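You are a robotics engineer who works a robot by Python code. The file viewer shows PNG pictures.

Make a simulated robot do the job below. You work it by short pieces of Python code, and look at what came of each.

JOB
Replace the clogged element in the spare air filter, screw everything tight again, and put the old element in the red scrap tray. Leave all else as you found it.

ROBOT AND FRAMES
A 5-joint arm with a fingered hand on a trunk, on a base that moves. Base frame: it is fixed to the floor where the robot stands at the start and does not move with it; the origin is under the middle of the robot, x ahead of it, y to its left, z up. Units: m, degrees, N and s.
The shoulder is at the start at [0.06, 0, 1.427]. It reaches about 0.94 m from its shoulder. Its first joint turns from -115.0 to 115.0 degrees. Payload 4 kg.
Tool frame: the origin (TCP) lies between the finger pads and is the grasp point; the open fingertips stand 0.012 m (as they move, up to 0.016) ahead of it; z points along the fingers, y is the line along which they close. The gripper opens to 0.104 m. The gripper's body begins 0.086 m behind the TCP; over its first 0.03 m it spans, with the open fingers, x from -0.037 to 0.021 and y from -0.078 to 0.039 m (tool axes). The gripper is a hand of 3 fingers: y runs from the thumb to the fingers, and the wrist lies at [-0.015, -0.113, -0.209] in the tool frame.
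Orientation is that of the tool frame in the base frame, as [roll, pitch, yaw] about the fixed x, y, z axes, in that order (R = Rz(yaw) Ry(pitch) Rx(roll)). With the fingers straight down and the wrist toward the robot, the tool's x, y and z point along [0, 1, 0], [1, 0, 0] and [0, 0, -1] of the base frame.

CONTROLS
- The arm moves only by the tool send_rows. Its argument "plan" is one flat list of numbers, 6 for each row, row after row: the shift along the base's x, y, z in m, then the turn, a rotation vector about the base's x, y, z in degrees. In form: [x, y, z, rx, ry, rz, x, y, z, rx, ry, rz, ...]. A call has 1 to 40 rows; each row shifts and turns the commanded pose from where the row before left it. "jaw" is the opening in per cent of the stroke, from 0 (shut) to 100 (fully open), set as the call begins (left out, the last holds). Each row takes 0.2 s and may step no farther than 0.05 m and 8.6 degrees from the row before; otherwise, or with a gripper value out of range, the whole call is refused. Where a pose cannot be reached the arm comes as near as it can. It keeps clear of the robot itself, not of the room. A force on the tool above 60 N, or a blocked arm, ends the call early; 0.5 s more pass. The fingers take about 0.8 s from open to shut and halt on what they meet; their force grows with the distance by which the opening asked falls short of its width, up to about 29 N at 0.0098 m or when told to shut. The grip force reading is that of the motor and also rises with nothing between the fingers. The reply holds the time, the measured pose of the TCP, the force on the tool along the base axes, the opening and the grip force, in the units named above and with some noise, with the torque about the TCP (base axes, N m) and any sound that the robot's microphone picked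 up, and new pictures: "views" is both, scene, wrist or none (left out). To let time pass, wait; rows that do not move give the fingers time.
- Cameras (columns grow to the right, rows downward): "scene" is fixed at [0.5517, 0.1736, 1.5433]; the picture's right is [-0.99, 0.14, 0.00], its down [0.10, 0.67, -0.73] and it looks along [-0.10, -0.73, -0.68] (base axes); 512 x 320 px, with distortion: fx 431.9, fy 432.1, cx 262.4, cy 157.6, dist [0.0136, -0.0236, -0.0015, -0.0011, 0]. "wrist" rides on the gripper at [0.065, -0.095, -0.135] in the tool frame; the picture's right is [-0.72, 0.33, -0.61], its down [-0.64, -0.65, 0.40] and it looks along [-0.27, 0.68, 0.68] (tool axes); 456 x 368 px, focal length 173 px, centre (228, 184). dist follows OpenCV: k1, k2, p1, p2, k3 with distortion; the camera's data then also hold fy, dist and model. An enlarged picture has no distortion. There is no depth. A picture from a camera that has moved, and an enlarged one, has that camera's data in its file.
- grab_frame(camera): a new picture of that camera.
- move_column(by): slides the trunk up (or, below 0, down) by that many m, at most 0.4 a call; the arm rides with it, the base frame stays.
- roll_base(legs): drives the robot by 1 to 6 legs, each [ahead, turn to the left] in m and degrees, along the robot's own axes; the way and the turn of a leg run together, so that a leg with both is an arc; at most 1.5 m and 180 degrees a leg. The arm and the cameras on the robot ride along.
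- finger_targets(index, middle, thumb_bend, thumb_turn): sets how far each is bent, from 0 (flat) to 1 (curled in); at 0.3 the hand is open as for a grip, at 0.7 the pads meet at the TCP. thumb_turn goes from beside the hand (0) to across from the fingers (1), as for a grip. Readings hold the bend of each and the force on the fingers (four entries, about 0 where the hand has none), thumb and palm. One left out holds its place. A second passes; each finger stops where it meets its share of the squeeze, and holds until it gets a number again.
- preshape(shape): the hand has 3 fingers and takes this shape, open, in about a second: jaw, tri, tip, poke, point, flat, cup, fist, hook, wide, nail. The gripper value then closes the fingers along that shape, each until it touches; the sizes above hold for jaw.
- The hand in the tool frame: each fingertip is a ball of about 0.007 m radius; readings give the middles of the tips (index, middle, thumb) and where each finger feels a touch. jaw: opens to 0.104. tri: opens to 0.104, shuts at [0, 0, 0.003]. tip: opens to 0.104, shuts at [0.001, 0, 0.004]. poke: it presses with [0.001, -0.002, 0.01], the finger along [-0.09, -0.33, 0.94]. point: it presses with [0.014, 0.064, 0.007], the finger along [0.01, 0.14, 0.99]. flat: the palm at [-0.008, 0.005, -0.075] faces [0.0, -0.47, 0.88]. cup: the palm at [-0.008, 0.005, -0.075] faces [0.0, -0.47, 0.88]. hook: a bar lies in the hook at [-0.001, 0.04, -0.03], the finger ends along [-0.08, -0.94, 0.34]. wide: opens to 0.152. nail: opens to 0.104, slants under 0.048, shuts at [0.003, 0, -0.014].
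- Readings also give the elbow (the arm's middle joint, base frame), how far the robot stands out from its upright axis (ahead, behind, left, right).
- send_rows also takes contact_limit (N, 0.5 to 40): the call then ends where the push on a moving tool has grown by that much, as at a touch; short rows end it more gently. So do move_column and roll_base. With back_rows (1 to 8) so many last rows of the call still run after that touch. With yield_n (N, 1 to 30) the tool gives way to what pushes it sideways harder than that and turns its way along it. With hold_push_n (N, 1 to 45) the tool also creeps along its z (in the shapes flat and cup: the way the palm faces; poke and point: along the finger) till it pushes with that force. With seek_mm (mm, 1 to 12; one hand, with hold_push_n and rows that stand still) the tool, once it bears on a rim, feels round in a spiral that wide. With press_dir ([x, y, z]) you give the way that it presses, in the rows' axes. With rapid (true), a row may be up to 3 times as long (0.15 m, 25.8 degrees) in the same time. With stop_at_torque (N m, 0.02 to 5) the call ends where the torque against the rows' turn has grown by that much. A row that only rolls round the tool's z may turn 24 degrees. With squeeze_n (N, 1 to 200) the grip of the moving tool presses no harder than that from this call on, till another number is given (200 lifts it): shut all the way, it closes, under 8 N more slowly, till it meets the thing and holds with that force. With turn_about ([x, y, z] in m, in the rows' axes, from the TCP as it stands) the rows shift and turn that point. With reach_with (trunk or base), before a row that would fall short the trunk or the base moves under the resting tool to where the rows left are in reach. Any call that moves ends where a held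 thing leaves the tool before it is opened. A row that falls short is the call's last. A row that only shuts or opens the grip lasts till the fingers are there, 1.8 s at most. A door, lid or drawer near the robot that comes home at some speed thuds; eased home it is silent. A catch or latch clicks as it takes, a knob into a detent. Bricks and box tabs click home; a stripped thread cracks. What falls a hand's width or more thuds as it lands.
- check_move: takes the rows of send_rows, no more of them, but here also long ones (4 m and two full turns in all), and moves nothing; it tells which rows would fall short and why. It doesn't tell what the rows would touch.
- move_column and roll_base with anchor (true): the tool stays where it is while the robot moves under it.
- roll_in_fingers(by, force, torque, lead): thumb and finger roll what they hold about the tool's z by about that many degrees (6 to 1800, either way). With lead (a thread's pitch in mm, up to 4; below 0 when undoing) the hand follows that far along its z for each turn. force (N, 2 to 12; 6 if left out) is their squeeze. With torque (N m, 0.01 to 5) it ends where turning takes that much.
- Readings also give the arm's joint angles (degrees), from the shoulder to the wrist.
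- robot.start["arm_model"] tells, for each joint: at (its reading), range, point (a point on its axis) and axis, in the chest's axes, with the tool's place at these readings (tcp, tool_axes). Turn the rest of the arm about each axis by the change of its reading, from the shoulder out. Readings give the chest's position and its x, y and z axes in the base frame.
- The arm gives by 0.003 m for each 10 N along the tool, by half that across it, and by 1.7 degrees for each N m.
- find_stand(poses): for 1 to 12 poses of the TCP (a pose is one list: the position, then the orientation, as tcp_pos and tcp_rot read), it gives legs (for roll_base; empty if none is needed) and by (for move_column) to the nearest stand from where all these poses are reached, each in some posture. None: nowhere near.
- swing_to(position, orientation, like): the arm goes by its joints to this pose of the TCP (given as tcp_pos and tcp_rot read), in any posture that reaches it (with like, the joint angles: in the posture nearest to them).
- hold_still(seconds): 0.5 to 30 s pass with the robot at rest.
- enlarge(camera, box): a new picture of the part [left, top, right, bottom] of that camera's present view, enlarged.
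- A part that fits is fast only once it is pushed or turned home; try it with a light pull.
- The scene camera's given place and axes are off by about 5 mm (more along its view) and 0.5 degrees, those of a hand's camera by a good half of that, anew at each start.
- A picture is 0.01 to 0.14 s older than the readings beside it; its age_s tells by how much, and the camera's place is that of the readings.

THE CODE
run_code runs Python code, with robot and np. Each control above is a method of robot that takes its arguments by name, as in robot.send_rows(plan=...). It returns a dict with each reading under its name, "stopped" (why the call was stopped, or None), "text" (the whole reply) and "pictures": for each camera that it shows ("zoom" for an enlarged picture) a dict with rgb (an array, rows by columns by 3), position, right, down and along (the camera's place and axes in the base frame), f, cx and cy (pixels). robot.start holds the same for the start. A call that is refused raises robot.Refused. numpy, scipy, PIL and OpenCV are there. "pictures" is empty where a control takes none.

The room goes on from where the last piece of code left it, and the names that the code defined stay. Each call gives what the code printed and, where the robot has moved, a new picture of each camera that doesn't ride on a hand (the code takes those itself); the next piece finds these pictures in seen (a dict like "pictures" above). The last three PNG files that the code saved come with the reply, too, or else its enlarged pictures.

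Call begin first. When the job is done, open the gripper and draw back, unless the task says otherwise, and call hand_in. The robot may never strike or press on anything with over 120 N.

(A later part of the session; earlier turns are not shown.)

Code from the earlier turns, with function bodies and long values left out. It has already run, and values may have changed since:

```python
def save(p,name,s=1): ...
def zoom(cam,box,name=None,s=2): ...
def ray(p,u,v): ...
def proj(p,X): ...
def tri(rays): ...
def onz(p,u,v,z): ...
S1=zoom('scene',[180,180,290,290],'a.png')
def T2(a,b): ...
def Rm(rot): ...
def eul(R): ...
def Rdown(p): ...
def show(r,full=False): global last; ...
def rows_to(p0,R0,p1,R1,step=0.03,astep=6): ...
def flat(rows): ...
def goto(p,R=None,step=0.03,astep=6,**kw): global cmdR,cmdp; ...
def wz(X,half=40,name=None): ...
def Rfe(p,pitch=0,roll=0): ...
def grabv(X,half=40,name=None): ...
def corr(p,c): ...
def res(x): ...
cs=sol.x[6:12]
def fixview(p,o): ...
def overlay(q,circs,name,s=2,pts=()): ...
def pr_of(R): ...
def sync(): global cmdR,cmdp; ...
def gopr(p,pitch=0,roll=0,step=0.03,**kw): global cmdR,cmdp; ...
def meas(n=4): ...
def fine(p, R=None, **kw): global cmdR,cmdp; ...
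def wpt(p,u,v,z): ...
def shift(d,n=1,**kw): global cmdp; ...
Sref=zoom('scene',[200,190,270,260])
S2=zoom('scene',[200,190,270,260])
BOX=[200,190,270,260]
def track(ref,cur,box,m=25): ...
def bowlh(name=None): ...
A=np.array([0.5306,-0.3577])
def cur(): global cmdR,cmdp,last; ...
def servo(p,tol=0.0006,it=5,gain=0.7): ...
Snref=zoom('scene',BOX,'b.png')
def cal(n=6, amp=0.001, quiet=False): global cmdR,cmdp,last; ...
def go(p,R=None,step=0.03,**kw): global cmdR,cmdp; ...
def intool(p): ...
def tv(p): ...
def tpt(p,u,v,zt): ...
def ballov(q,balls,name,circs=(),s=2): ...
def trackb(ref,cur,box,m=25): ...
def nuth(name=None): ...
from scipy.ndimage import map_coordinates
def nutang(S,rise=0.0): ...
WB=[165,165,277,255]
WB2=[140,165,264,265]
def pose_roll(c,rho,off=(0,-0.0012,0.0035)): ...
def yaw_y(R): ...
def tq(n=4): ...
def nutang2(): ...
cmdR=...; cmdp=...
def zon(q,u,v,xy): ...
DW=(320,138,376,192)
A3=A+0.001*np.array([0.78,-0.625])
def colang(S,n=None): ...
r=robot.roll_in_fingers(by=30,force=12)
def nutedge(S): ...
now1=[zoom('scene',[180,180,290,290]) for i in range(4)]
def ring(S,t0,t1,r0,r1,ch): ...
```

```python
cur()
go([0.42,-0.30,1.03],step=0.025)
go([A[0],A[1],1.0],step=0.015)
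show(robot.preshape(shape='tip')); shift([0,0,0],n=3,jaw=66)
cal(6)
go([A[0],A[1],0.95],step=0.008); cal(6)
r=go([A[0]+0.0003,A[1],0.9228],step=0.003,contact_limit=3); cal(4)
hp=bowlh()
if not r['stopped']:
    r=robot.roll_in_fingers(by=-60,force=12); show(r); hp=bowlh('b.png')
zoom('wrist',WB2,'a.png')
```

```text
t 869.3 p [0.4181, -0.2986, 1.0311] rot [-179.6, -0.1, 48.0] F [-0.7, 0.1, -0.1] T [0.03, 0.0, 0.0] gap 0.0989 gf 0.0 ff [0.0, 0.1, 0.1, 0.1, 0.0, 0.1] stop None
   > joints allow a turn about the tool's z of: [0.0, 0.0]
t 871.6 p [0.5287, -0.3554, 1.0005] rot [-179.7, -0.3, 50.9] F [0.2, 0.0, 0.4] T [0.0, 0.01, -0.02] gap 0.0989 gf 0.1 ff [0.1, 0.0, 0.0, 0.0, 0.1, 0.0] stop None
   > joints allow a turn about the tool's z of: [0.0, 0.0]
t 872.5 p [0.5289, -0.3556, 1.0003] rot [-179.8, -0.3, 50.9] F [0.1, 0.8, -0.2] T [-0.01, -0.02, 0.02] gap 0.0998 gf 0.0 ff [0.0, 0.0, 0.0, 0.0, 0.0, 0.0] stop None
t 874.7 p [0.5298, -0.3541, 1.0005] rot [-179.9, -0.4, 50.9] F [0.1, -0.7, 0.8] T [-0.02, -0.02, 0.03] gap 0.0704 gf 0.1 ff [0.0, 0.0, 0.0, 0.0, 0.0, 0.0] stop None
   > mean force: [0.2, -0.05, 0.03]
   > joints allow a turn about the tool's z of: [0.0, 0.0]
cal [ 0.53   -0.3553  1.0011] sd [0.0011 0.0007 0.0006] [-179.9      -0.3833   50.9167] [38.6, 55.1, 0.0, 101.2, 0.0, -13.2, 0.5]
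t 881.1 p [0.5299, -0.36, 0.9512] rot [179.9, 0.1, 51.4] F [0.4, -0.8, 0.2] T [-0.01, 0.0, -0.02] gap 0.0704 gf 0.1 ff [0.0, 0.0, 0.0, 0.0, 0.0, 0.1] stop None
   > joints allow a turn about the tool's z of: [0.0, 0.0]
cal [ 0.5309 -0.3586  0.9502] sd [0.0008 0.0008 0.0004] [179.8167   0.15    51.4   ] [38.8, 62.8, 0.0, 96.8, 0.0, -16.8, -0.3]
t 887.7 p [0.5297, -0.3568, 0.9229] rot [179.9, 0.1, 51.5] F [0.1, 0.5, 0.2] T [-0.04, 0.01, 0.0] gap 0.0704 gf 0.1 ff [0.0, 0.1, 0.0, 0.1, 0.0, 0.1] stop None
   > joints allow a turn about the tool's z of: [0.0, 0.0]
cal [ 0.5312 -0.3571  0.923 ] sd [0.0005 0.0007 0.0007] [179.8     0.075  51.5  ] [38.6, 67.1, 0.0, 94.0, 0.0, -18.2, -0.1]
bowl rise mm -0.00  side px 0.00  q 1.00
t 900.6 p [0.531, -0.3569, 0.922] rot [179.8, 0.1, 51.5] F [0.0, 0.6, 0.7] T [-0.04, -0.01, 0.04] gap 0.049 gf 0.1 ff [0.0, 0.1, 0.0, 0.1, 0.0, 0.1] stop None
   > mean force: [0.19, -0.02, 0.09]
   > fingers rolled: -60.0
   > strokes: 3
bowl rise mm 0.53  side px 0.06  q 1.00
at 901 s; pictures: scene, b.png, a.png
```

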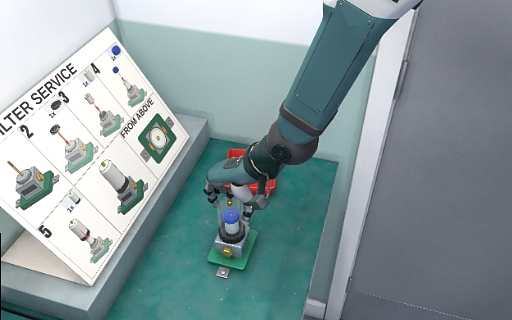

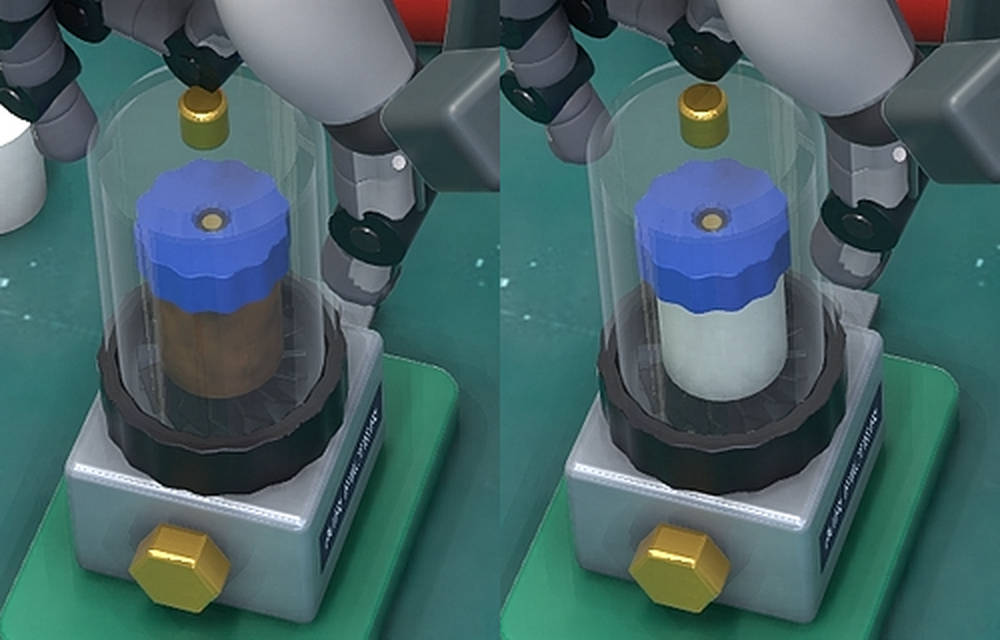

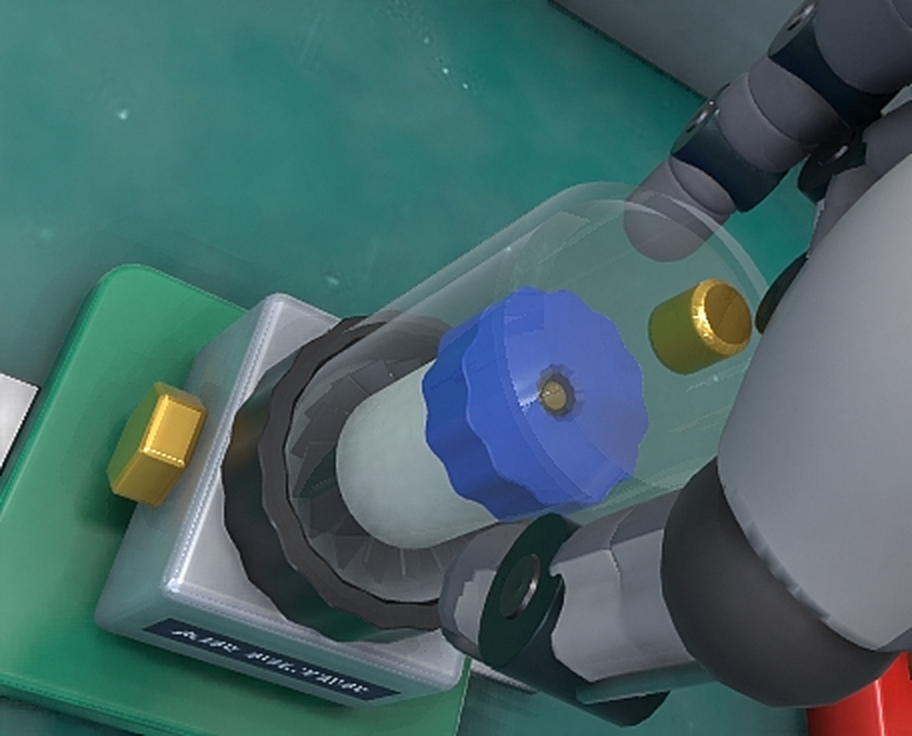

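```python
robot.send_rows(plan=[0,-0.0003,0.001,0,0,0])
for i in range(10):
    b=120 if hp<5.3 else 70
    r=robot.roll_in_fingers(by=-b,force=6); print(r['tcp_pos'],r['stopped']); h=bowlh('b.png')
    if r['stopped'] or h-hp<0.25: break
    robot.send_rows(plan=[0,0,(h-hp)/1000,0,0,0]); hp=h
zoom('wrist',WB2,'a.png')
```

```text
[0.5304, -0.3573, 0.9238] None
bowl rise mm 1.37  side px -0.08  q 1.00
[0.5302, -0.3585, 0.9245] None
bowl rise mm 2.36  side px 0.04  q 1.00
[0.5317, -0.3582, 0.9261] None
bowl rise mm 3.27  side px 0.02  q 0.99
[0.5309, -0.357, 0.9271] None
bowl rise mm 4.18  side px 0.01  q 1.00
[0.5314, -0.3577, 0.9283] None
bowl rise mm 5.02  side px -0.02  q 0.99
[0.5299, -0.3592, 0.9294] None
bowl rise mm 6.01  side px -0.02  q 1.00
[0.531, -0.3586, 0.9311] None
bowl rise mm 6.54  side px 0.17  q 0.99
[0.5311, -0.3582, 0.9314] None
bowl rise mm 6.39  side px 0.52  q 0.99
at 1001 s; pictures: scene, b.png, a.png
```

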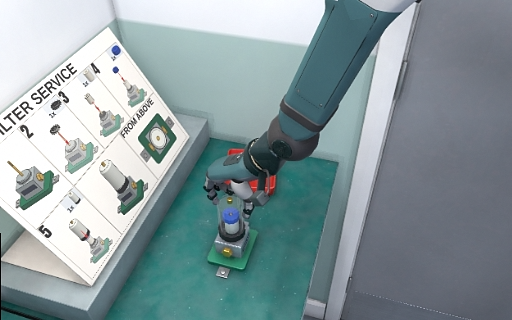

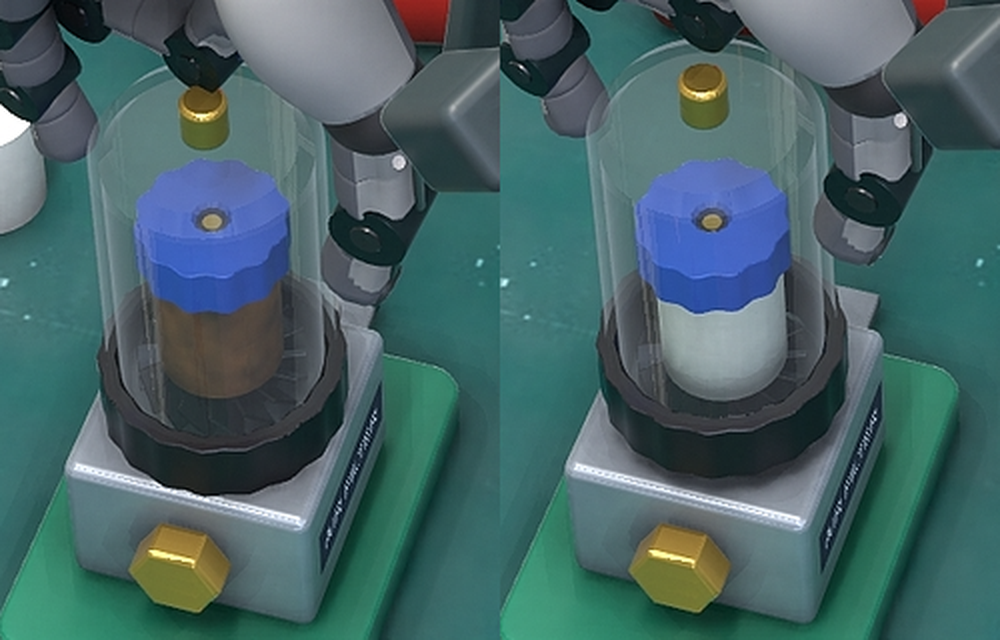

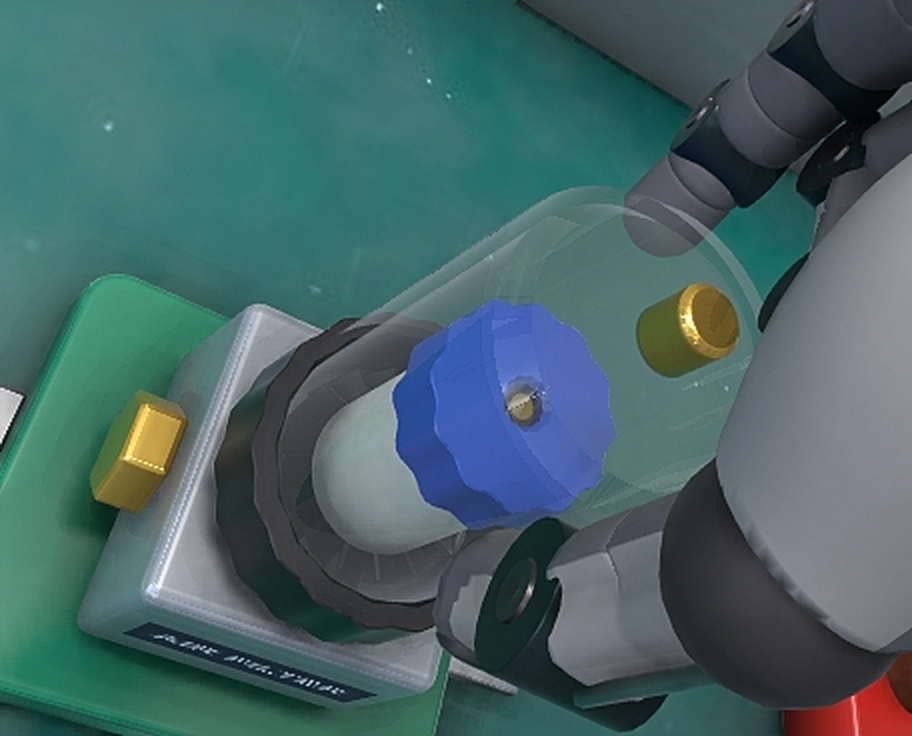

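```python
shift([0,0,0],n=2,jaw=55,squeeze_n=200); cal(4)
go([A3[0],A3[1],0.9285],step=0.001)
r=shift([0,0,0],n=3,jaw=0,squeeze_n=7)
Z0=zoom('wrist',WB2)
r=go([cmdp[0],cmdp[1],0.938],step=0.0015,contact_limit=3); bowlh()
if not r['stopped']:
    r=go([cmdp[0],cmdp[1],1.01],step=0.004,contact_limit=3)
Z1=zoom('wrist',WB2,'a.png'); print(track(Z0,Z1,DW))
```

```text
t 1001.5 p [0.5311, -0.3582, 0.9314] rot [179.8, 0.1, 51.4] F [0.1, -0.2, -0.8] T [0.0, -0.01, -0.02] gap 0.0563 gf 0.2 ff [0.1, 0.0, 0.0, 0.0, 0.1, 0.0] stop None
   > mean force: [0.02, -0.2, 0.06]
   > joints allow a turn about the tool's z of: [0.0, 0.0]
cal [ 0.5308 -0.3582  0.93  ] sd [0.0003 0.0008 0.0002] [179.825   0.1    51.45 ] [38.6, 65.9, 0.0, 94.9, 0.0, -17.9, -0.1]
t 1005.2 p [0.5312, -0.3567, 0.9296] rot [-179.6, 0.2, 51.6] F [-0.6, -0.2, 0.3] T [0.02, 0.02, 0.02] gap 0.0563 gf 0.1 ff [0.0, 0.0, 0.0, 0.0, 0.1, 0.1] stop None
   > joints allow a turn about the tool's z of: [0.0, 0.0]
t 1006.9 p [0.5315, -0.3566, 0.9291] rot [-179.7, 0.1, 51.6] F [-0.2, 0.0, -0.1] T [-0.02, 0.01, 0.02] gap 0.0401 gf 7.3 ff [7.0, 0.0, 0.0, 0.1, 6.9, 0.0] stop None
   > mean force: [-0.24, 0.31, 0.18]
   > touch: [[-0.001, 0.0224, 0.004], -, [0.0005, -0.0235, 0.0026]]
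   > joints allow a turn about the tool's z of: [0.0, 0.0]
t 1008.6 p [0.5323, -0.3569, 0.9385] rot [-179.9, 0.0, 51.6] F [0.3, 0.2, -0.8] T [0.01, 0.02, -0.01] gap 0.0427 gf 6.6 ff [7.1, 0.0, 0.0, 0.1, 7.1, 0.0] stop None
   > touch: [[0.0001, 0.023, 0.0041], -, [0.0, -0.0241, 0.0025]]
   > joints allow a turn about the tool's z of: [0.0, 0.0]
bowl rise mm 15.21  side px -0.28  q 0.85
t 1012.8 p [0.5316, -0.3574, 1.0109] rot [-179.8, 0.1, 51.5] F [-0.5, -0.5, -0.1] T [0.02, -0.01, -0.01] gap 0.0411 gf 6.8 ff [6.4, 0.0, 0.0, 0.1, 6.3, 0.0] stop None
   > touch: [[-0.0003, 0.0241, 0.0036], -, [-0.0003, -0.0241, 0.0031]]
   > joints allow a turn about the tool's z of: [0.0, 0.0]
(-0.5, -1.125, 0.9915671944618225)
at 1013 s; pictures: scene, a.png
```

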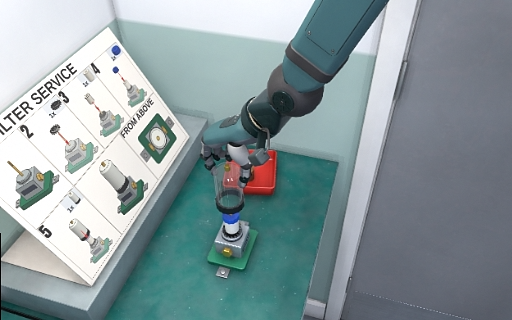

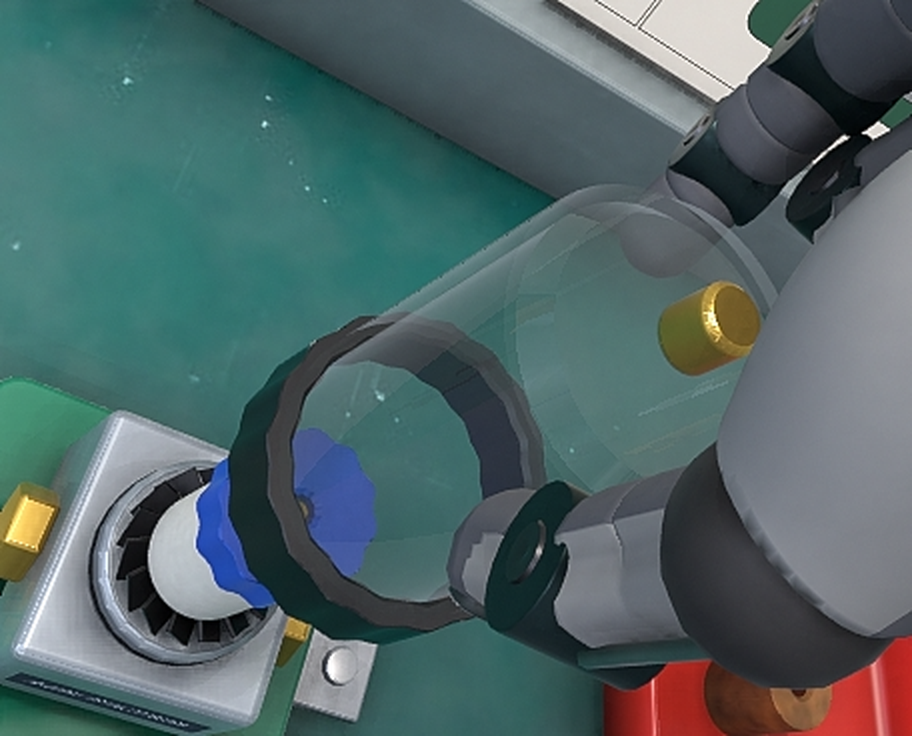

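```python
B=np.array([0.645,-0.2555])
go([B[0],B[1],1.01],step=0.012)
go([B[0],B[1],0.895],step=0.012)
go([B[0],B[1],0.88],step=0.003,contact_limit=2.5)
r=go([B[0],B[1],0.866],step=0.001,contact_limit=2); meas(2)
zoom('wrist',WB2,'a.png'); zoom('scene',[130,245,230,320],'b.png')
```

```text
t 1015.8 p [0.6449, -0.2556, 1.0107] rot [-179.6, 0.0, 65.1] F [0.8, -0.2, 0.8] T [0.0, -0.03, -0.01] gap 0.0429 gf 7.3 ff [6.8, 0.0, 0.0, 0.0, 6.9, 0.1] stop None
   > touch: [[0.0001, 0.023, 0.0039], -, [-0.001, -0.0244, 0.0031]]
   > joints allow a turn about the tool's z of: [0.0, 0.0]
t 1018.2 p [0.6457, -0.255, 0.8955] rot [-179.6, 0.0, 65.1] F [0.1, 0.3, -0.4] T [-0.01, -0.04, 0.01] gap 0.042 gf 7.3 ff [6.4, 0.0, 0.0, 0.0, 6.4, 0.0] stop None
   > touch: [[0.0008, 0.0235, 0.0047], -, [-0.0001, -0.024, 0.0033]]
   > joints allow a turn about the tool's z of: [0.0, 0.0]
t 1019.8 p [0.6448, -0.2546, 0.8803] rot [-179.6, 0.0, 65.1] F [0.2, 0.2, -0.1] T [-0.02, 0.02, -0.01] gap 0.042 gf 6.8 ff [6.6, 0.0, 0.0, 0.0, 6.5, 0.0] stop None
   > touch: [[-0.0001, 0.0242, 0.0037], -, [0.0007, -0.0233, 0.0037]]
   > joints allow a turn about the tool's z of: [0.0, 0.0]
t 1022.8 p [0.6443, -0.2541, 0.8725] rot [-179.6, 0.0, 65.1] F [-0.4, 0.1, 0.7] T [0.0, -0.02, -0.01] gap 0.042 gf 7.2 ff [7.0, 0.0, 0.1, 0.0, 7.0, 0.0] stop stopped in row 12: the force on the tool changed by as much as was asked; the commanded pose now lies on the row's line, as far along as the tool got
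   > touch: [[-0.0001, 0.0243, 0.0036], -, [-0.0004, -0.0241, 0.0025]]
   > joints allow a turn about the tool's z of: [0.0, 0.0]
   > stopped in row 12: the force on the tool changed by as much as was asked; the commanded pose now lies on the row's line, as far along as the tool got
mean p [ 0.6443 -0.2541  0.8725] sd [0. 0. 0.] rot [-179.6    0.    65.1] F [0.   0.5  1.45] T [-0.02   0.01   0.005] gap 0.042 tips [[-0.0001, 0.0274, 0.004], [-0.0085, -0.0024, -0.0584], [0.0005, -0.029, 0.0024]] ff [6.8, 0.0, 0.1, 0.0, 7.0, 0.0]
at 1024 s; pictures: scene, a.png, b.png
```

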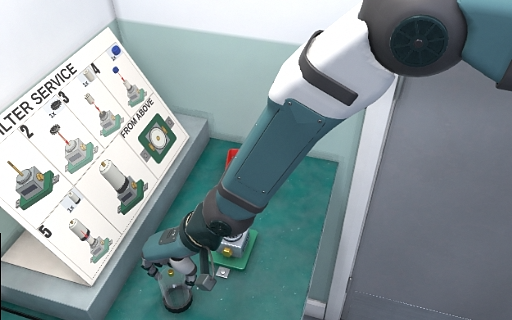

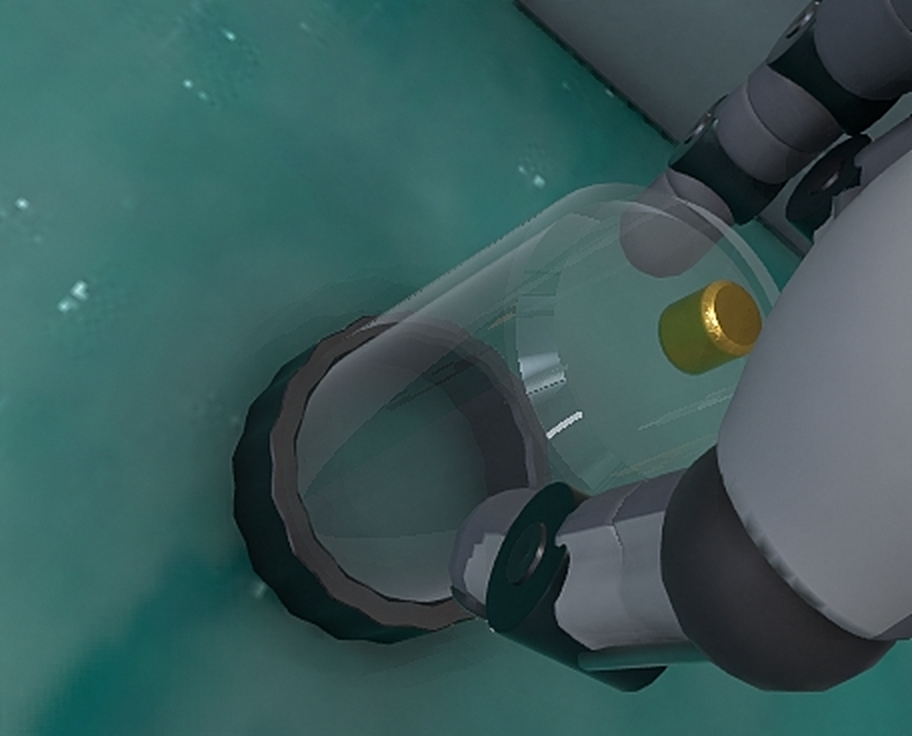

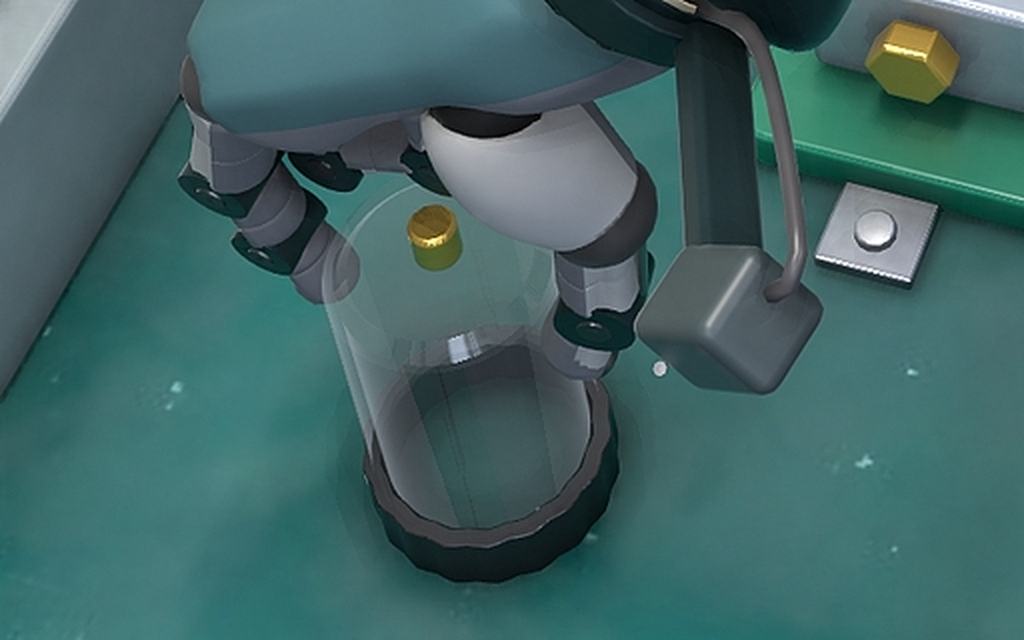

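```python
shift([0,0,0.0005],n=3,jaw=66,squeeze_n=200)
go([cmdp[0],cmdp[1],0.92],step=0.008); go([cmdp[0],cmdp[1],0.96],step=0.012)
go([A[0],A[1],0.96],step=0.012,jaw=46); cal(6)
print('before',nutang2())
go([A[0],A[1],0.93],step=0.006); cal(4)
Cn=np.array([0.5299,-0.3573,0.9055])
p,R=pose_roll(Cn+[0,0,0.012],-9); go(p,R,step=0.003)
p,R=pose_roll(Cn,-9); go(p,R,step=0.002,contact_limit=3)
r=shift([0,0,0],n=3,jaw=0,squeeze_n=24)
T,F,h=tq(); print('start',T,F,nutang2())
c=Cn.copy()
def extra(r):
    std=('clock','tcp_pos','tcp_rot','wrist_force','wrist_torque','finger_gap','grip_force','shape','bend','finger forces','fingertips','joint','elbow','trunk travel','robot x','stands out','chest ','touch','mean force')
    return [l for l in r['text'].split('\n') if l.strip() and not l.startswith(std)]
for rho in np.arange(-7.5,18,1.5):
    c[:2]+=np.clip(F[:2]*0.00015,-0.0006,0.0006)
    p,R=pose_roll(c,rho)
    r=robot.send_rows(plan=flat(rows_to(cmdp,cmdR,p,R,0.01,1))); cmdp,cmdR=p,R
    Tp=T; T,F,h=tq(3); a=nutang2(); print(rho,round(yaw_y(R),1),T,F,a,h['finger forces'],r['stopped'],extra(r),extra(h))
    if T[2]>0.40 or r['stopped'] or a[0]<6.5 or T[2]<Tp[2]-0.12: break
zoom('scene',BOX,'b.png')
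```

```text
t 1025.5 p [0.6443, -0.2543, 0.8718] rot [-179.6, 0.0, 65.1] F [-0.3, 0.2, 0.7] T [-0.02, -0.02, -0.03] gap 0.0699 gf 0.1 ff [0.1, 0.0, 0.1, 0.1, 0.0, 0.0] stop None
   > joints allow a turn about the tool's z of: [0.0, 0.0]
t 1027.1 p [0.6443, -0.2548, 0.92] rot [-179.8, 0.0, 64.9] F [-0.1, -0.1, 1.1] T [0.0, -0.02, 0.0] gap 0.0699 gf 0.0 ff [0.0, 0.1, 0.0, 0.1, 0.1, 0.0] stop None
   > joints allow a turn about the tool's z of: [0.0, 0.0]
t 1028.3 p [0.6437, -0.2553, 0.9606] rot [-179.8, 0.0, 64.9] F [0.5, 0.9, 0.1] T [0.02, -0.01, 0.02] gap 0.0699 gf 0.1 ff [0.0, 0.1, 0.0, 0.0, 0.1, 0.0] stop None
   > joints allow a turn about the tool's z of: [0.0, 0.0]
t 1031.3 p [0.53, -0.3579, 0.959] rot [-179.8, 0.1, 51.4] F [0.4, 0.8, 0.0] T [0.0, 0.01, 0.0] gap 0.0463 gf 0.1 ff [0.0, 0.1, 0.0, 0.0, 0.0, 0.0] stop None
   > joints allow a turn about the tool's z of: [0.0, 0.0]
cal [ 0.5289 -0.3579  0.9593] sd [0.0002 0.0008 0.0005] [-179.7    0.1   51.4] [38.7, 61.3, 0.0, 97.7, 0.0, -15.7, -0.2]
before (12.6, 0.22)
t 1036.9 p [0.5305, -0.3586, 0.9315] rot [-179.7, 0.1, 51.4] F [0.1, 0.6, 0.0] T [0.0, 0.02, -0.01] gap 0.0463 gf 0.0 ff [0.0, 0.0, 0.1, 0.2, 0.0, 0.0] stop None
   > joints allow a turn about the tool's z of: [0.0, 0.0]
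cal [ 0.531  -0.3583  0.9302] sd [0.0004 0.0003 0.0005] [179.725   0.     51.3  ] [38.7, 66.0, 0.0, 94.7, 0.0, -17.9, 0.0]
t 1040.9 p [0.5317, -0.3578, 0.9211] rot [-179.9, 5.6, 59.5] F [0.2, 0.5, 0.4] T [0.0, -0.05, -0.04] gap 0.0463 gf 0.1 ff [0.0, 0.0, 0.0, 0.1, 0.2, 0.0] stop None
   > joints allow a turn about the tool's z of: [0.0, 0.0]
t 1042.6 p [0.5313, -0.3575, 0.9087] rot [-179.9, 5.6, 59.4] F [-0.1, 0.6, 0.2] T [0.0, 0.0, -0.04] gap 0.0463 gf 0.0 ff [0.0, 0.1, 0.0, 0.0, 0.0, 0.0] stop None
   > joints allow a turn about the tool's z of: [0.0, 0.0]
t 1044.3 p [0.5312, -0.3571, 0.9088] rot [-179.9, 5.6, 59.4] F [1.1, 0.2, -0.4] T [0.0, -0.01, 0.02] gap 0.0246 gf 24.4 ff [22.8, 0.0, 0.0, 0.0, 22.3, 0.1] stop None
   > mean force: [0.44, -0.14, -0.1]
   > touch: [[-0.0003, 0.0162, 0.004], -, [-0.0005, -0.0158, 0.0034]]
   > joints allow a turn about the tool's z of: [0.0, 0.0]
start [-0.0125  0.0125  0.0075] [-0.025 -0.9   -0.025] (12.8, 0.19)
-7.5 -32.2 [ 0.0033 -0.0133  0.03  ] [-1.0667 -1.      0.2   ] (13.0, 0.19) [22.1, 0.0, 0.0, 0.0, 22.5, 0.0] None [] []
-6.0 -33.5 [ 0.01 -0.01  0.04] [-0.4333  2.3333 -0.4   ] (13.0, 0.2) [21.6, 0.0, 0.0, 0.0, 23.2, 0.0] None [] []
-4.5 -34.8 [ 0.01   -0.0067  0.06  ] [0.6    0.2    0.2333] (13.2, 0.19) [22.5, 0.1, 0.0, 0.0, 23.3, 0.1] None [] []
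-3.0 -36.1 [ 0.07   -0.0233  0.1467] [1.5    5.7667 1.1667] (8.4, 0.22) [24.0, 0.0, 0.0, 0.0, 22.4, 0.1] None [] []
-1.5 -37.3 [ 0.1133 -0.0833  0.1133] [34.4    22.3333 -1.0667] (28.2, 0.38) [42.0, 0.0, 0.0, 0.0, 10.2, 0.0] None [] []
0.0 -38.5 [ 0.0833 -0.0767  0.1433] [31.3333 22.1667 -0.7667] (27.8, 0.39) [40.0, 0.0, 0.1, 0.0, 9.5, 0.0] None [] []
1.5 -39.7 [ 0.06 -0.07  0.13] [29.9    18.2667 -0.0667] (26.8, 0.45) [37.9, 0.0, 0.0, 0.0, 9.0, 0.1] None [] []
3.0 -40.9 [ 0.05   -0.0333  0.1333] [28.2    16.9667  0.2333] (26.7, 0.41) [37.1, 0.1, 0.1, 0.0, 0.0, 0.0] None [] []
4.5 -42.2 [ 0.0333 -0.0067  0.0933] [29.9667 15.9    -0.3333] (25.7, 0.47) [38.0, 0.0, 0.1, 0.0, 0.1, 0.0] None [] []
6.0 -43.4 [ 0.0267 -0.0033  0.11  ] [28.5667 16.1667 -1.6333] (25.5, 0.4) [38.2, 0.0, 0.1, 0.1, 0.1, 0.0] None [] []
7.5 -44.6 [ 0.0233 -0.0133  0.0767] [27.2667 14.4     0.1333] (25.2, 0.36) [36.6, 0.0, 0.0, 0.0, 0.0, 0.0] None [] []
9.0 -45.8 [0.0067 0.0067 0.0933] [26.     12.3333 -0.1333] (23.7, 0.42) [38.5, 0.0, 0.1, 0.0, 0.1, 0.1] None [] []
10.5 -47.0 [ 0.05   -0.0567  0.07  ] [22.7667  7.9     0.3333] (28.0, 0.01) [40.4, 0.0, 0.0, 0.0, 0.0, 0.0] None [] []
12.0 -48.2 [ 0.0233 -0.0233  0.0633] [21.1667  7.7667  0.0667] (22.3, 0.0) [40.2, 0.0, 0.0, 0.0, 0.1, 0.0] None [] []
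13.5 -49.4 [ 0.0433 -0.03    0.0533] [18.5667  5.4333  0.2667] (0.2, 0.0) [37.1, 0.0, 0.0, 0.0, 0.1, 0.0] None [] []
at 1080 s; pictures: scene, b.png
```

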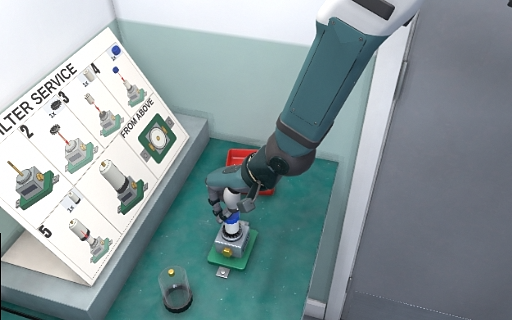

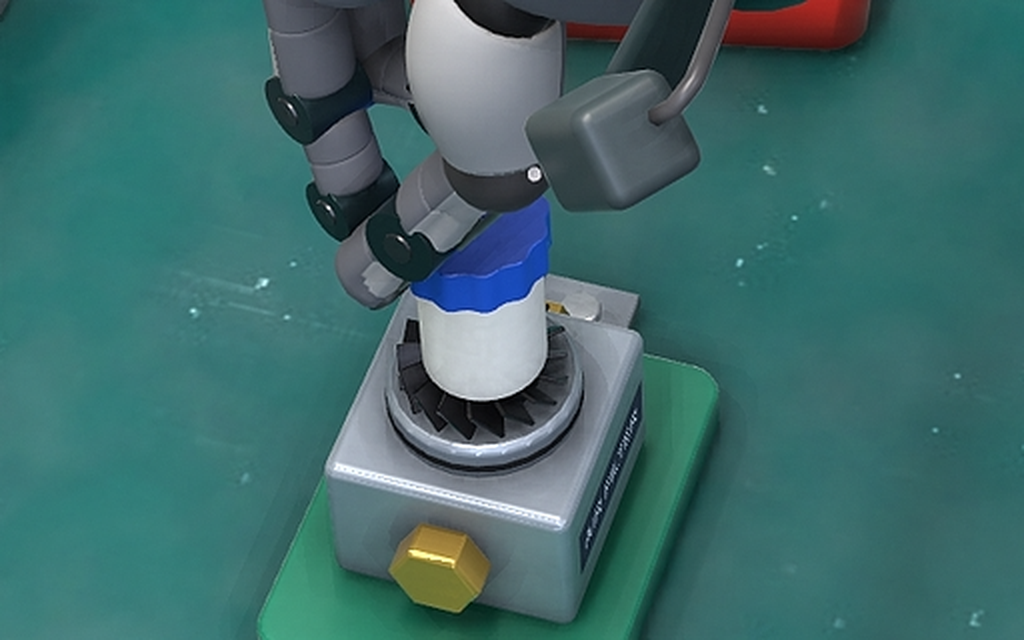

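```python
h=robot.hold_still(seconds=0.5); show(h); print(h['fingertips'])
r=robot.send_rows(plan=[0]*18,jaw=20,squeeze_n=6); show(r); print(r['fingertips'])
r=robot.send_rows(plan=[0]*18,jaw=55); show(r); print(r['fingertips'])
zoom('scene',BOX,'b.png'); zoom('wrist',WB,'a.png')
```

```text
t 1080.7 p [0.5449, -0.3508, 0.9097] rot [179.9, -8.2, 41.0] F [18.2, 4.5, 0.4] T [0.02, -0.06, 0.03] gap 0.001 gf 24.0 ff [37.2, 0.0, 0.0, 0.0, 0.0, 0.0] stop None
   > mean force: [18.49, 4.94, 0.09]
   > touch: [[0.0009, 0.0031, 0.0014], -, -]
[[0.002, 0.0042, 0.0029], [-0.008, -0.0023, -0.0595], [0.0067, 0.002, -0.0012]]
t 1083.7 p [0.5466, -0.3501, 0.9087] rot [179.8, -8.4, 41.2] F [0.3, 1.8, -0.2] T [0.01, -0.01, -0.02] gap 0.0225 gf 0.0 ff [0.0, 0.1, 0.0, 0.0, 1.8, 0.0] stop None
   > mean force: [1.95, 0.83, -0.04]
   > touch: [-, -, [-0.0059, -0.0176, 0.0031]]
   > joints allow a turn about the tool's z of: [0.0, 0.0]
[[-0.0004, 0.0175, 0.0043], [-0.0094, -0.0035, -0.0469], [-0.0006, -0.0221, 0.0033]]
t 1085.0 p [0.5469, -0.3504, 0.9088] rot [179.8, -8.4, 41.2] F [-0.4, 0.4, -0.1] T [-0.03, -0.03, -0.03] gap 0.0586 gf 0.2 ff [0.0, 0.0, 0.0, 0.0, 0.0, 0.0] stop None
   > mean force: [0.01, 0.44, 0.11]
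   > joints allow a turn about the tool's z of: [0.0, 0.0]
[[-0.0001, 0.0345, 0.0035], [-0.0091, -0.004, -0.0482], [-0.0001, -0.0378, 0.0029]]
at 1085 s; pictures: scene, b.png, a.png
```

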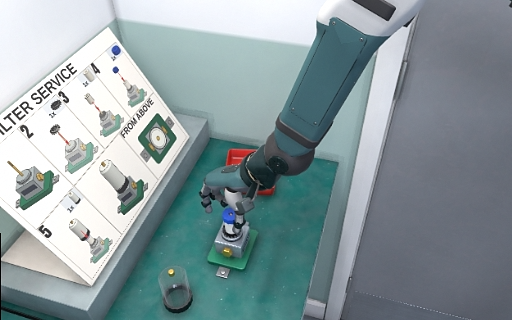

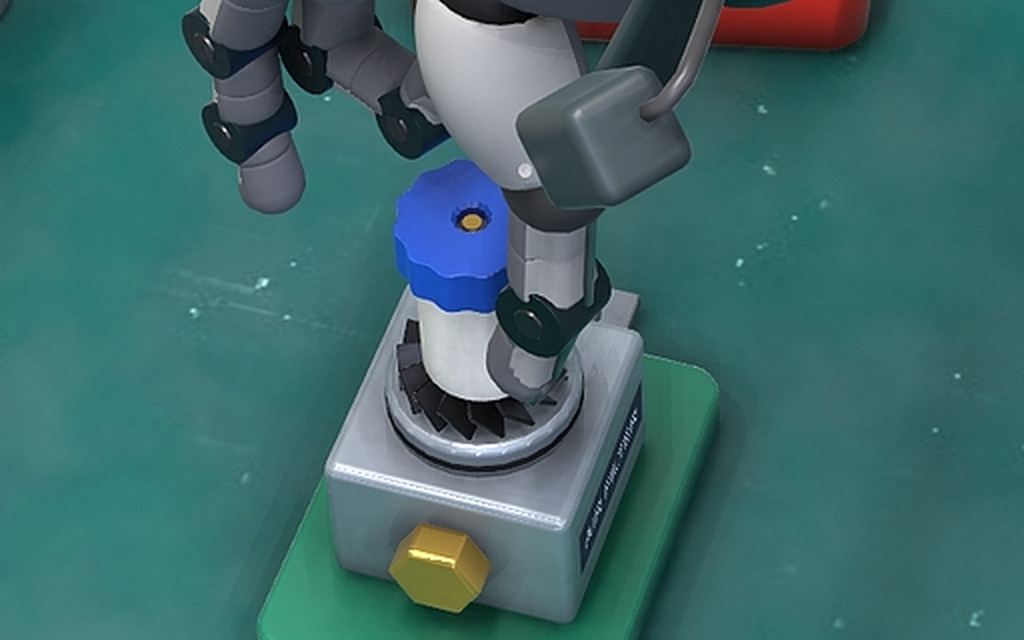

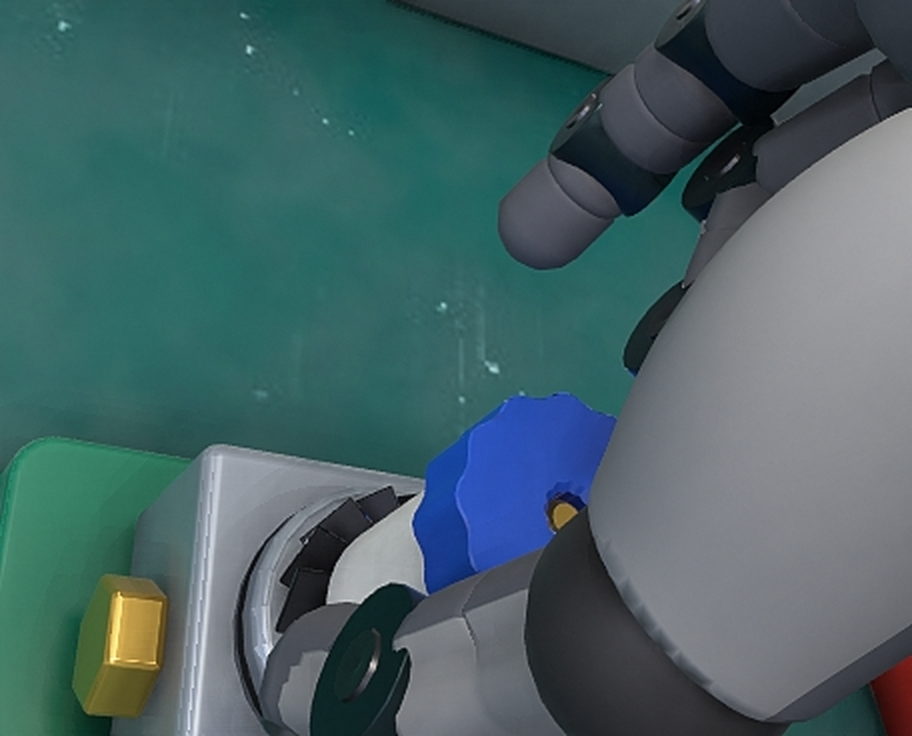

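```python
cur()
go(cmdp+[0,0,0.04],cmdR,step=0.005,contact_limit=3)
gopr([0.46,-0.33,0.96]); robot.hold_still(seconds=1)
Ss=[zoom('scene',BOX) for i in range(3)]
print('orig',nutang(Snref),'now',[nutang(s) for s in Ss])
for S in [Snref]+Ss:
    print(nutedge(S),ring(S,-125,-65,0.013,0.019,lambda im:im[...,2]),ring(S,55,115,0.013,0.019,lambda im:im[...,2]))
nuth('b.png')
Vn2=grabv([A[0],A[1],0.87],36,'a.png')
```

```text
t 1087.7 p [0.537, -0.3528, 0.9489] rot [-179.9, -8.1, 40.8] F [0.0, 0.4, -0.3] T [-0.02, -0.01, 0.0] gap 0.0587 gf 0.1 ff [0.0, 0.1, 0.0, 0.0, 0.0, 0.0] stop None
   > joints allow a turn about the tool's z of: [0.0, 0.0]
t 1088.8 p [0.4511, -0.329, 0.9597] rot [179.9, 0.1, 48.4] F [-0.5, -0.7, -0.1] T [0.01, 0.0, 0.03] gap 0.0587 gf 0.0 ff [0.0, 0.1, 0.0, 0.0, 0.1, 0.0] stop None
   > joints allow a turn about the tool's z of: [0.0, 0.0]
orig (7.6, 0.16) now [(7.3, 0.16), (7.2, 0.17), (7.3, 0.14)]
3.422 15.475 16.395
3.425 15.477 16.386
3.428 15.481 16.398
3.429 15.48 16.383
nut rise mm -0.16  side px -0.02  q 1.00
at 1090 s; pictures: scene, b.png, a.png
```

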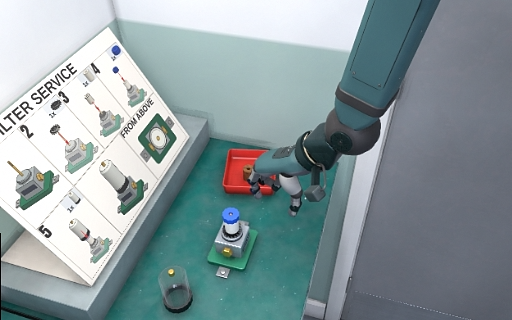

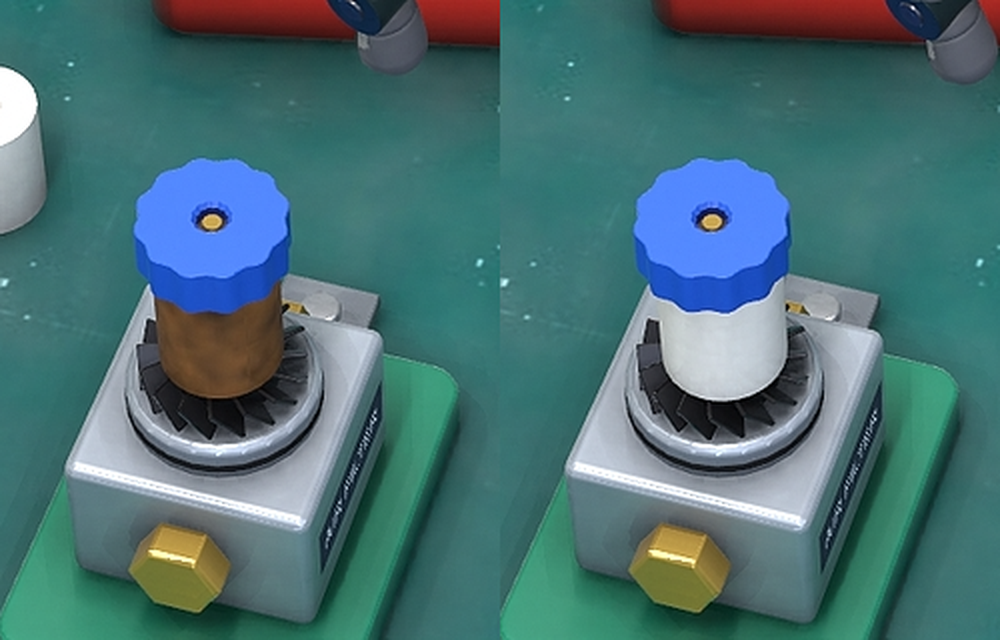

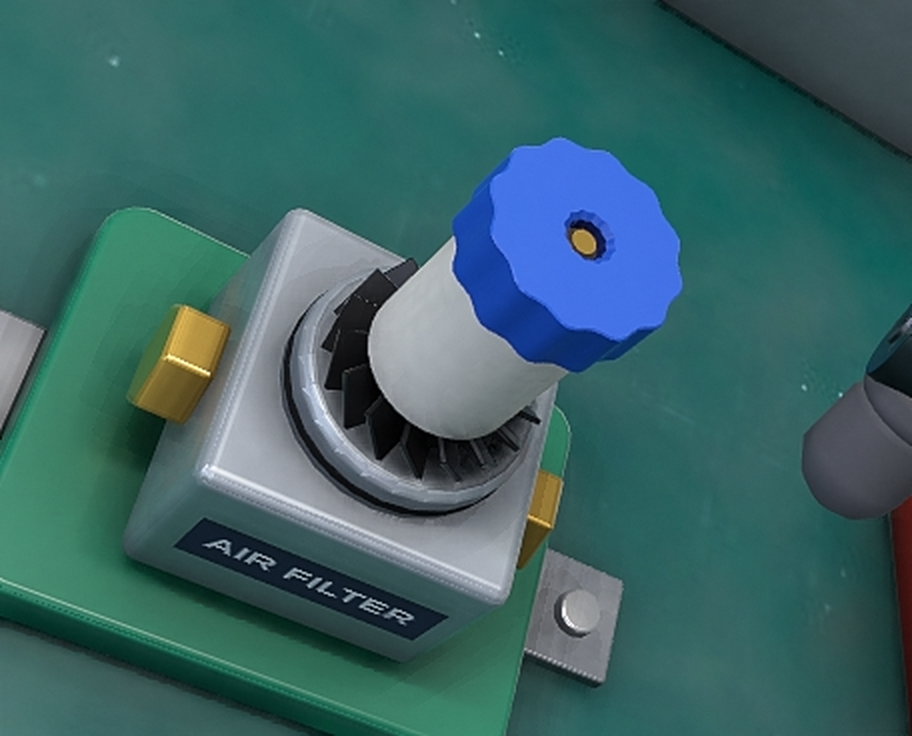

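```python
cal(6)
go([A[0],A[1],0.96],step=0.012,jaw=46); cal(6)
go([A[0],A[1],0.93],step=0.006); cal(4)
r=go([A[0],A[1],0.9095],step=0.002,contact_limit=3)
if not r['stopped']:
    r=robot.roll_in_fingers(by=40,force=8); show(r)
    shift([0,0,0],n=2,jaw=46,squeeze_n=200)
go([A[0],A[1],0.96],step=0.008)
print([nutang2() for i in range(2)]); nuth('b.png')
```

```text
cal [ 0.4508 -0.3306  0.9595] sd [0.0009 0.0006 0.0005] [-179.9     0.25   48.2 ] [42.0, 56.6, 0.0, 114.0, 0.0, -27.5, -0.3]
t 1096.5 p [0.5308, -0.3583, 0.9605] rot [-179.9, 0.0, 51.2] F [0.4, 0.3, -0.2] T [0.01, -0.01, -0.03] gap 0.0473 gf 0.0 ff [0.1, 0.0, 0.0, 0.0, 0.0, 0.1] stop None
   > joints allow a turn about the tool's z of: [0.0, 0.0]
cal [ 0.5315 -0.3584  0.9609] sd [0.001  0.0006 0.0008] [-179.9833    0.       51.2   ] [38.7, 61.3, 0.0, 97.5, 0.0, -15.7, 0.1]
t 1102.3 p [0.5309, -0.3564, 0.9288] rot [-179.7, 0.3, 51.6] F [-0.3, -0.4, 0.0] T [-0.02, -0.01, -0.03] gap 0.0473 gf 0.1 ff [0.1, 0.0, 0.0, 0.0, 0.0, 0.0] stop None
   > joints allow a turn about the tool's z of: [0.0, 0.0]
cal [ 0.5309 -0.3562  0.9288] sd [0.0003 0.0003 0.0008] [-179.7    0.1   51.5] [38.7, 65.9, 0.0, 94.8, 0.0, -17.4, -0.2]
t 1107.5 p [0.5296, -0.3594, 0.9094] rot [-179.8, 0.1, 51.4] F [0.6, 0.0, 0.8] T [0.02, 0.0, -0.01] gap 0.0473 gf 0.0 ff [0.0, 0.0, 0.0, 0.0, 0.1, 0.0] stop None
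   > joints allow a turn about the tool's z of: [0.0, 0.0]
t 1115.1 p [0.5304, -0.3584, 0.9095] rot [-179.8, 0.1, 51.4] F [-0.1, -0.3, -0.5] T [0.01, 0.0, 0.01] gap 0.0385 gf 0.0 ff [0.1, 0.0, 0.0, 0.0, 0.0, 0.0] stop it turns too hard, or the strokes slip, at about 0.26 N m
   > mean force: [-0.03, 0.04, 0.28]
   > fingers rolled: 27.0
   > strokes: 2
   > stopped: it turns too hard, or the strokes slip, at about 0.26 N m
t 1115.8 p [0.5305, -0.3586, 0.9095] rot [-179.8, 0.1, 51.4] F [0.4, 0.2, 1.1] T [0.02, 0.02, 0.01] gap 0.0464 gf 0.1 ff [0.1, 0.0, 0.0, 0.0, 0.1, 0.0] stop None
   > mean force: [0.03, 0.13, -0.33]
   > joints allow a turn about the tool's z of: [0.0, 0.0]
t 1117.6 p [0.5289, -0.3581, 0.9616] rot [-179.8, 0.1, 51.4] F [-0.4, -0.2, 0.0] T [-0.01, 0.0, 0.0] gap 0.0464 gf 0.0 ff [0.0, 0.0, 0.0, 0.0, 0.0, 0.0] stop None
   > joints allow a turn about the tool's z of: [0.0, 0.0]
[(6.7, 0.22), (6.8, 0.23)]
nut rise mm -0.16  side px -0.02  q 0.99
at 1118 s; pictures: scene, b.png
```

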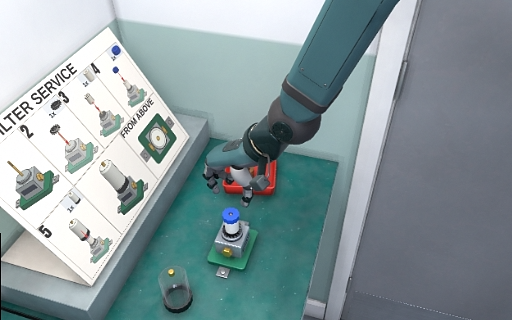

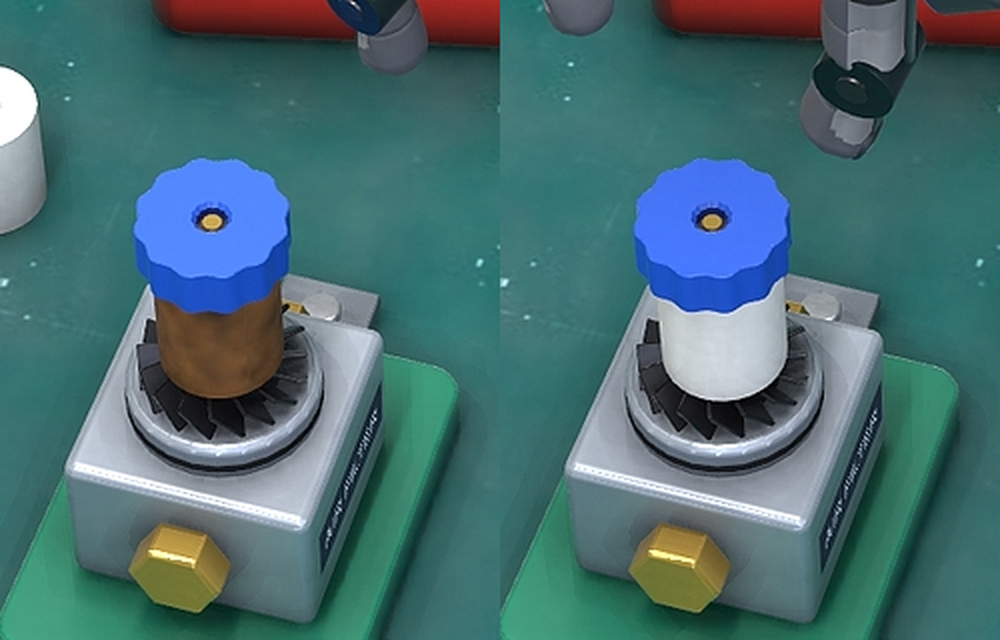

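```python
B=np.array([0.6442,-0.2549])
go([A[0],A[1],0.97]); go([B[0],B[1],0.97],step=0.015,jaw=68)
go([B[0],B[1],0.925],step=0.008); cal(6)
r=go([B[0]+0.0008,B[1]-0.0004,0.874],step=0.004,contact_limit=2); cal(4)
Zb=zoom('wrist',WB2,'a.png'); Sb2=zoom('scene',[130,245,230,320],'b.png')
```

```text
t 1118.3 p [0.5314, -0.3596, 0.9699] rot [-179.9, 0.2, 51.4] F [-0.6, -0.2, -0.1] T [0.0, 0.0, -0.01] gap 0.0464 gf 0.0 ff [0.1, 0.0, 0.0, 0.0, 0.0, 0.1] stop None
   > joints allow a turn about the tool's z of: [0.0, 0.0]
t 1120.8 p [0.642, -0.2577, 0.9695] rot [-179.9, 0.1, 65.0] F [0.1, -0.1, 0.2] T [-0.02, 0.0, 0.02] gap 0.0696 gf 0.1 ff [0.0, 0.0, 0.0, 0.0, 0.1, 0.1] stop None
   > joints allow a turn about the tool's z of: [0.0, 0.0]
t 1122.5 p [0.6427, -0.2573, 0.9271] rot [180.0, 0.1, 65.0] F [0.3, -0.5, -0.3] T [-0.01, 0.02, -0.03] gap 0.0696 gf 0.1 ff [0.0, 0.0, 0.0, 0.1, 0.1, 0.0] stop None
   > joints allow a turn about the tool's z of: [0.0, 0.0]
cal [ 0.6429 -0.257   0.9261] sd [0.0003 0.0003 0.0007] [-179.9667    0.1      65.    ] [25.1, 70.3, 0.0, 83.5, 0.0, -10.8, -0.1]
t 1130.1 p [0.6449, -0.2552, 0.8733] rot [-179.9, 0.0, 65.0] F [-0.2, -0.1, -0.7] T [0.01, -0.03, 0.03] gap 0.0696 gf 0.0 ff [0.0, 0.0, 0.1, 0.0, 0.0, 0.0] stop None
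   > joints allow a turn about the tool's z of: [0.0, 0.0]
cal [ 0.6447 -0.2549  0.874 ] sd [0.0002 0.0003 0.0005] [-180.    0.   65.] [24.9, 78.4, 0.0, 76.5, 0.0, -12.0, 0.0]
at 1133 s; pictures: scene, a.png, b.png
```

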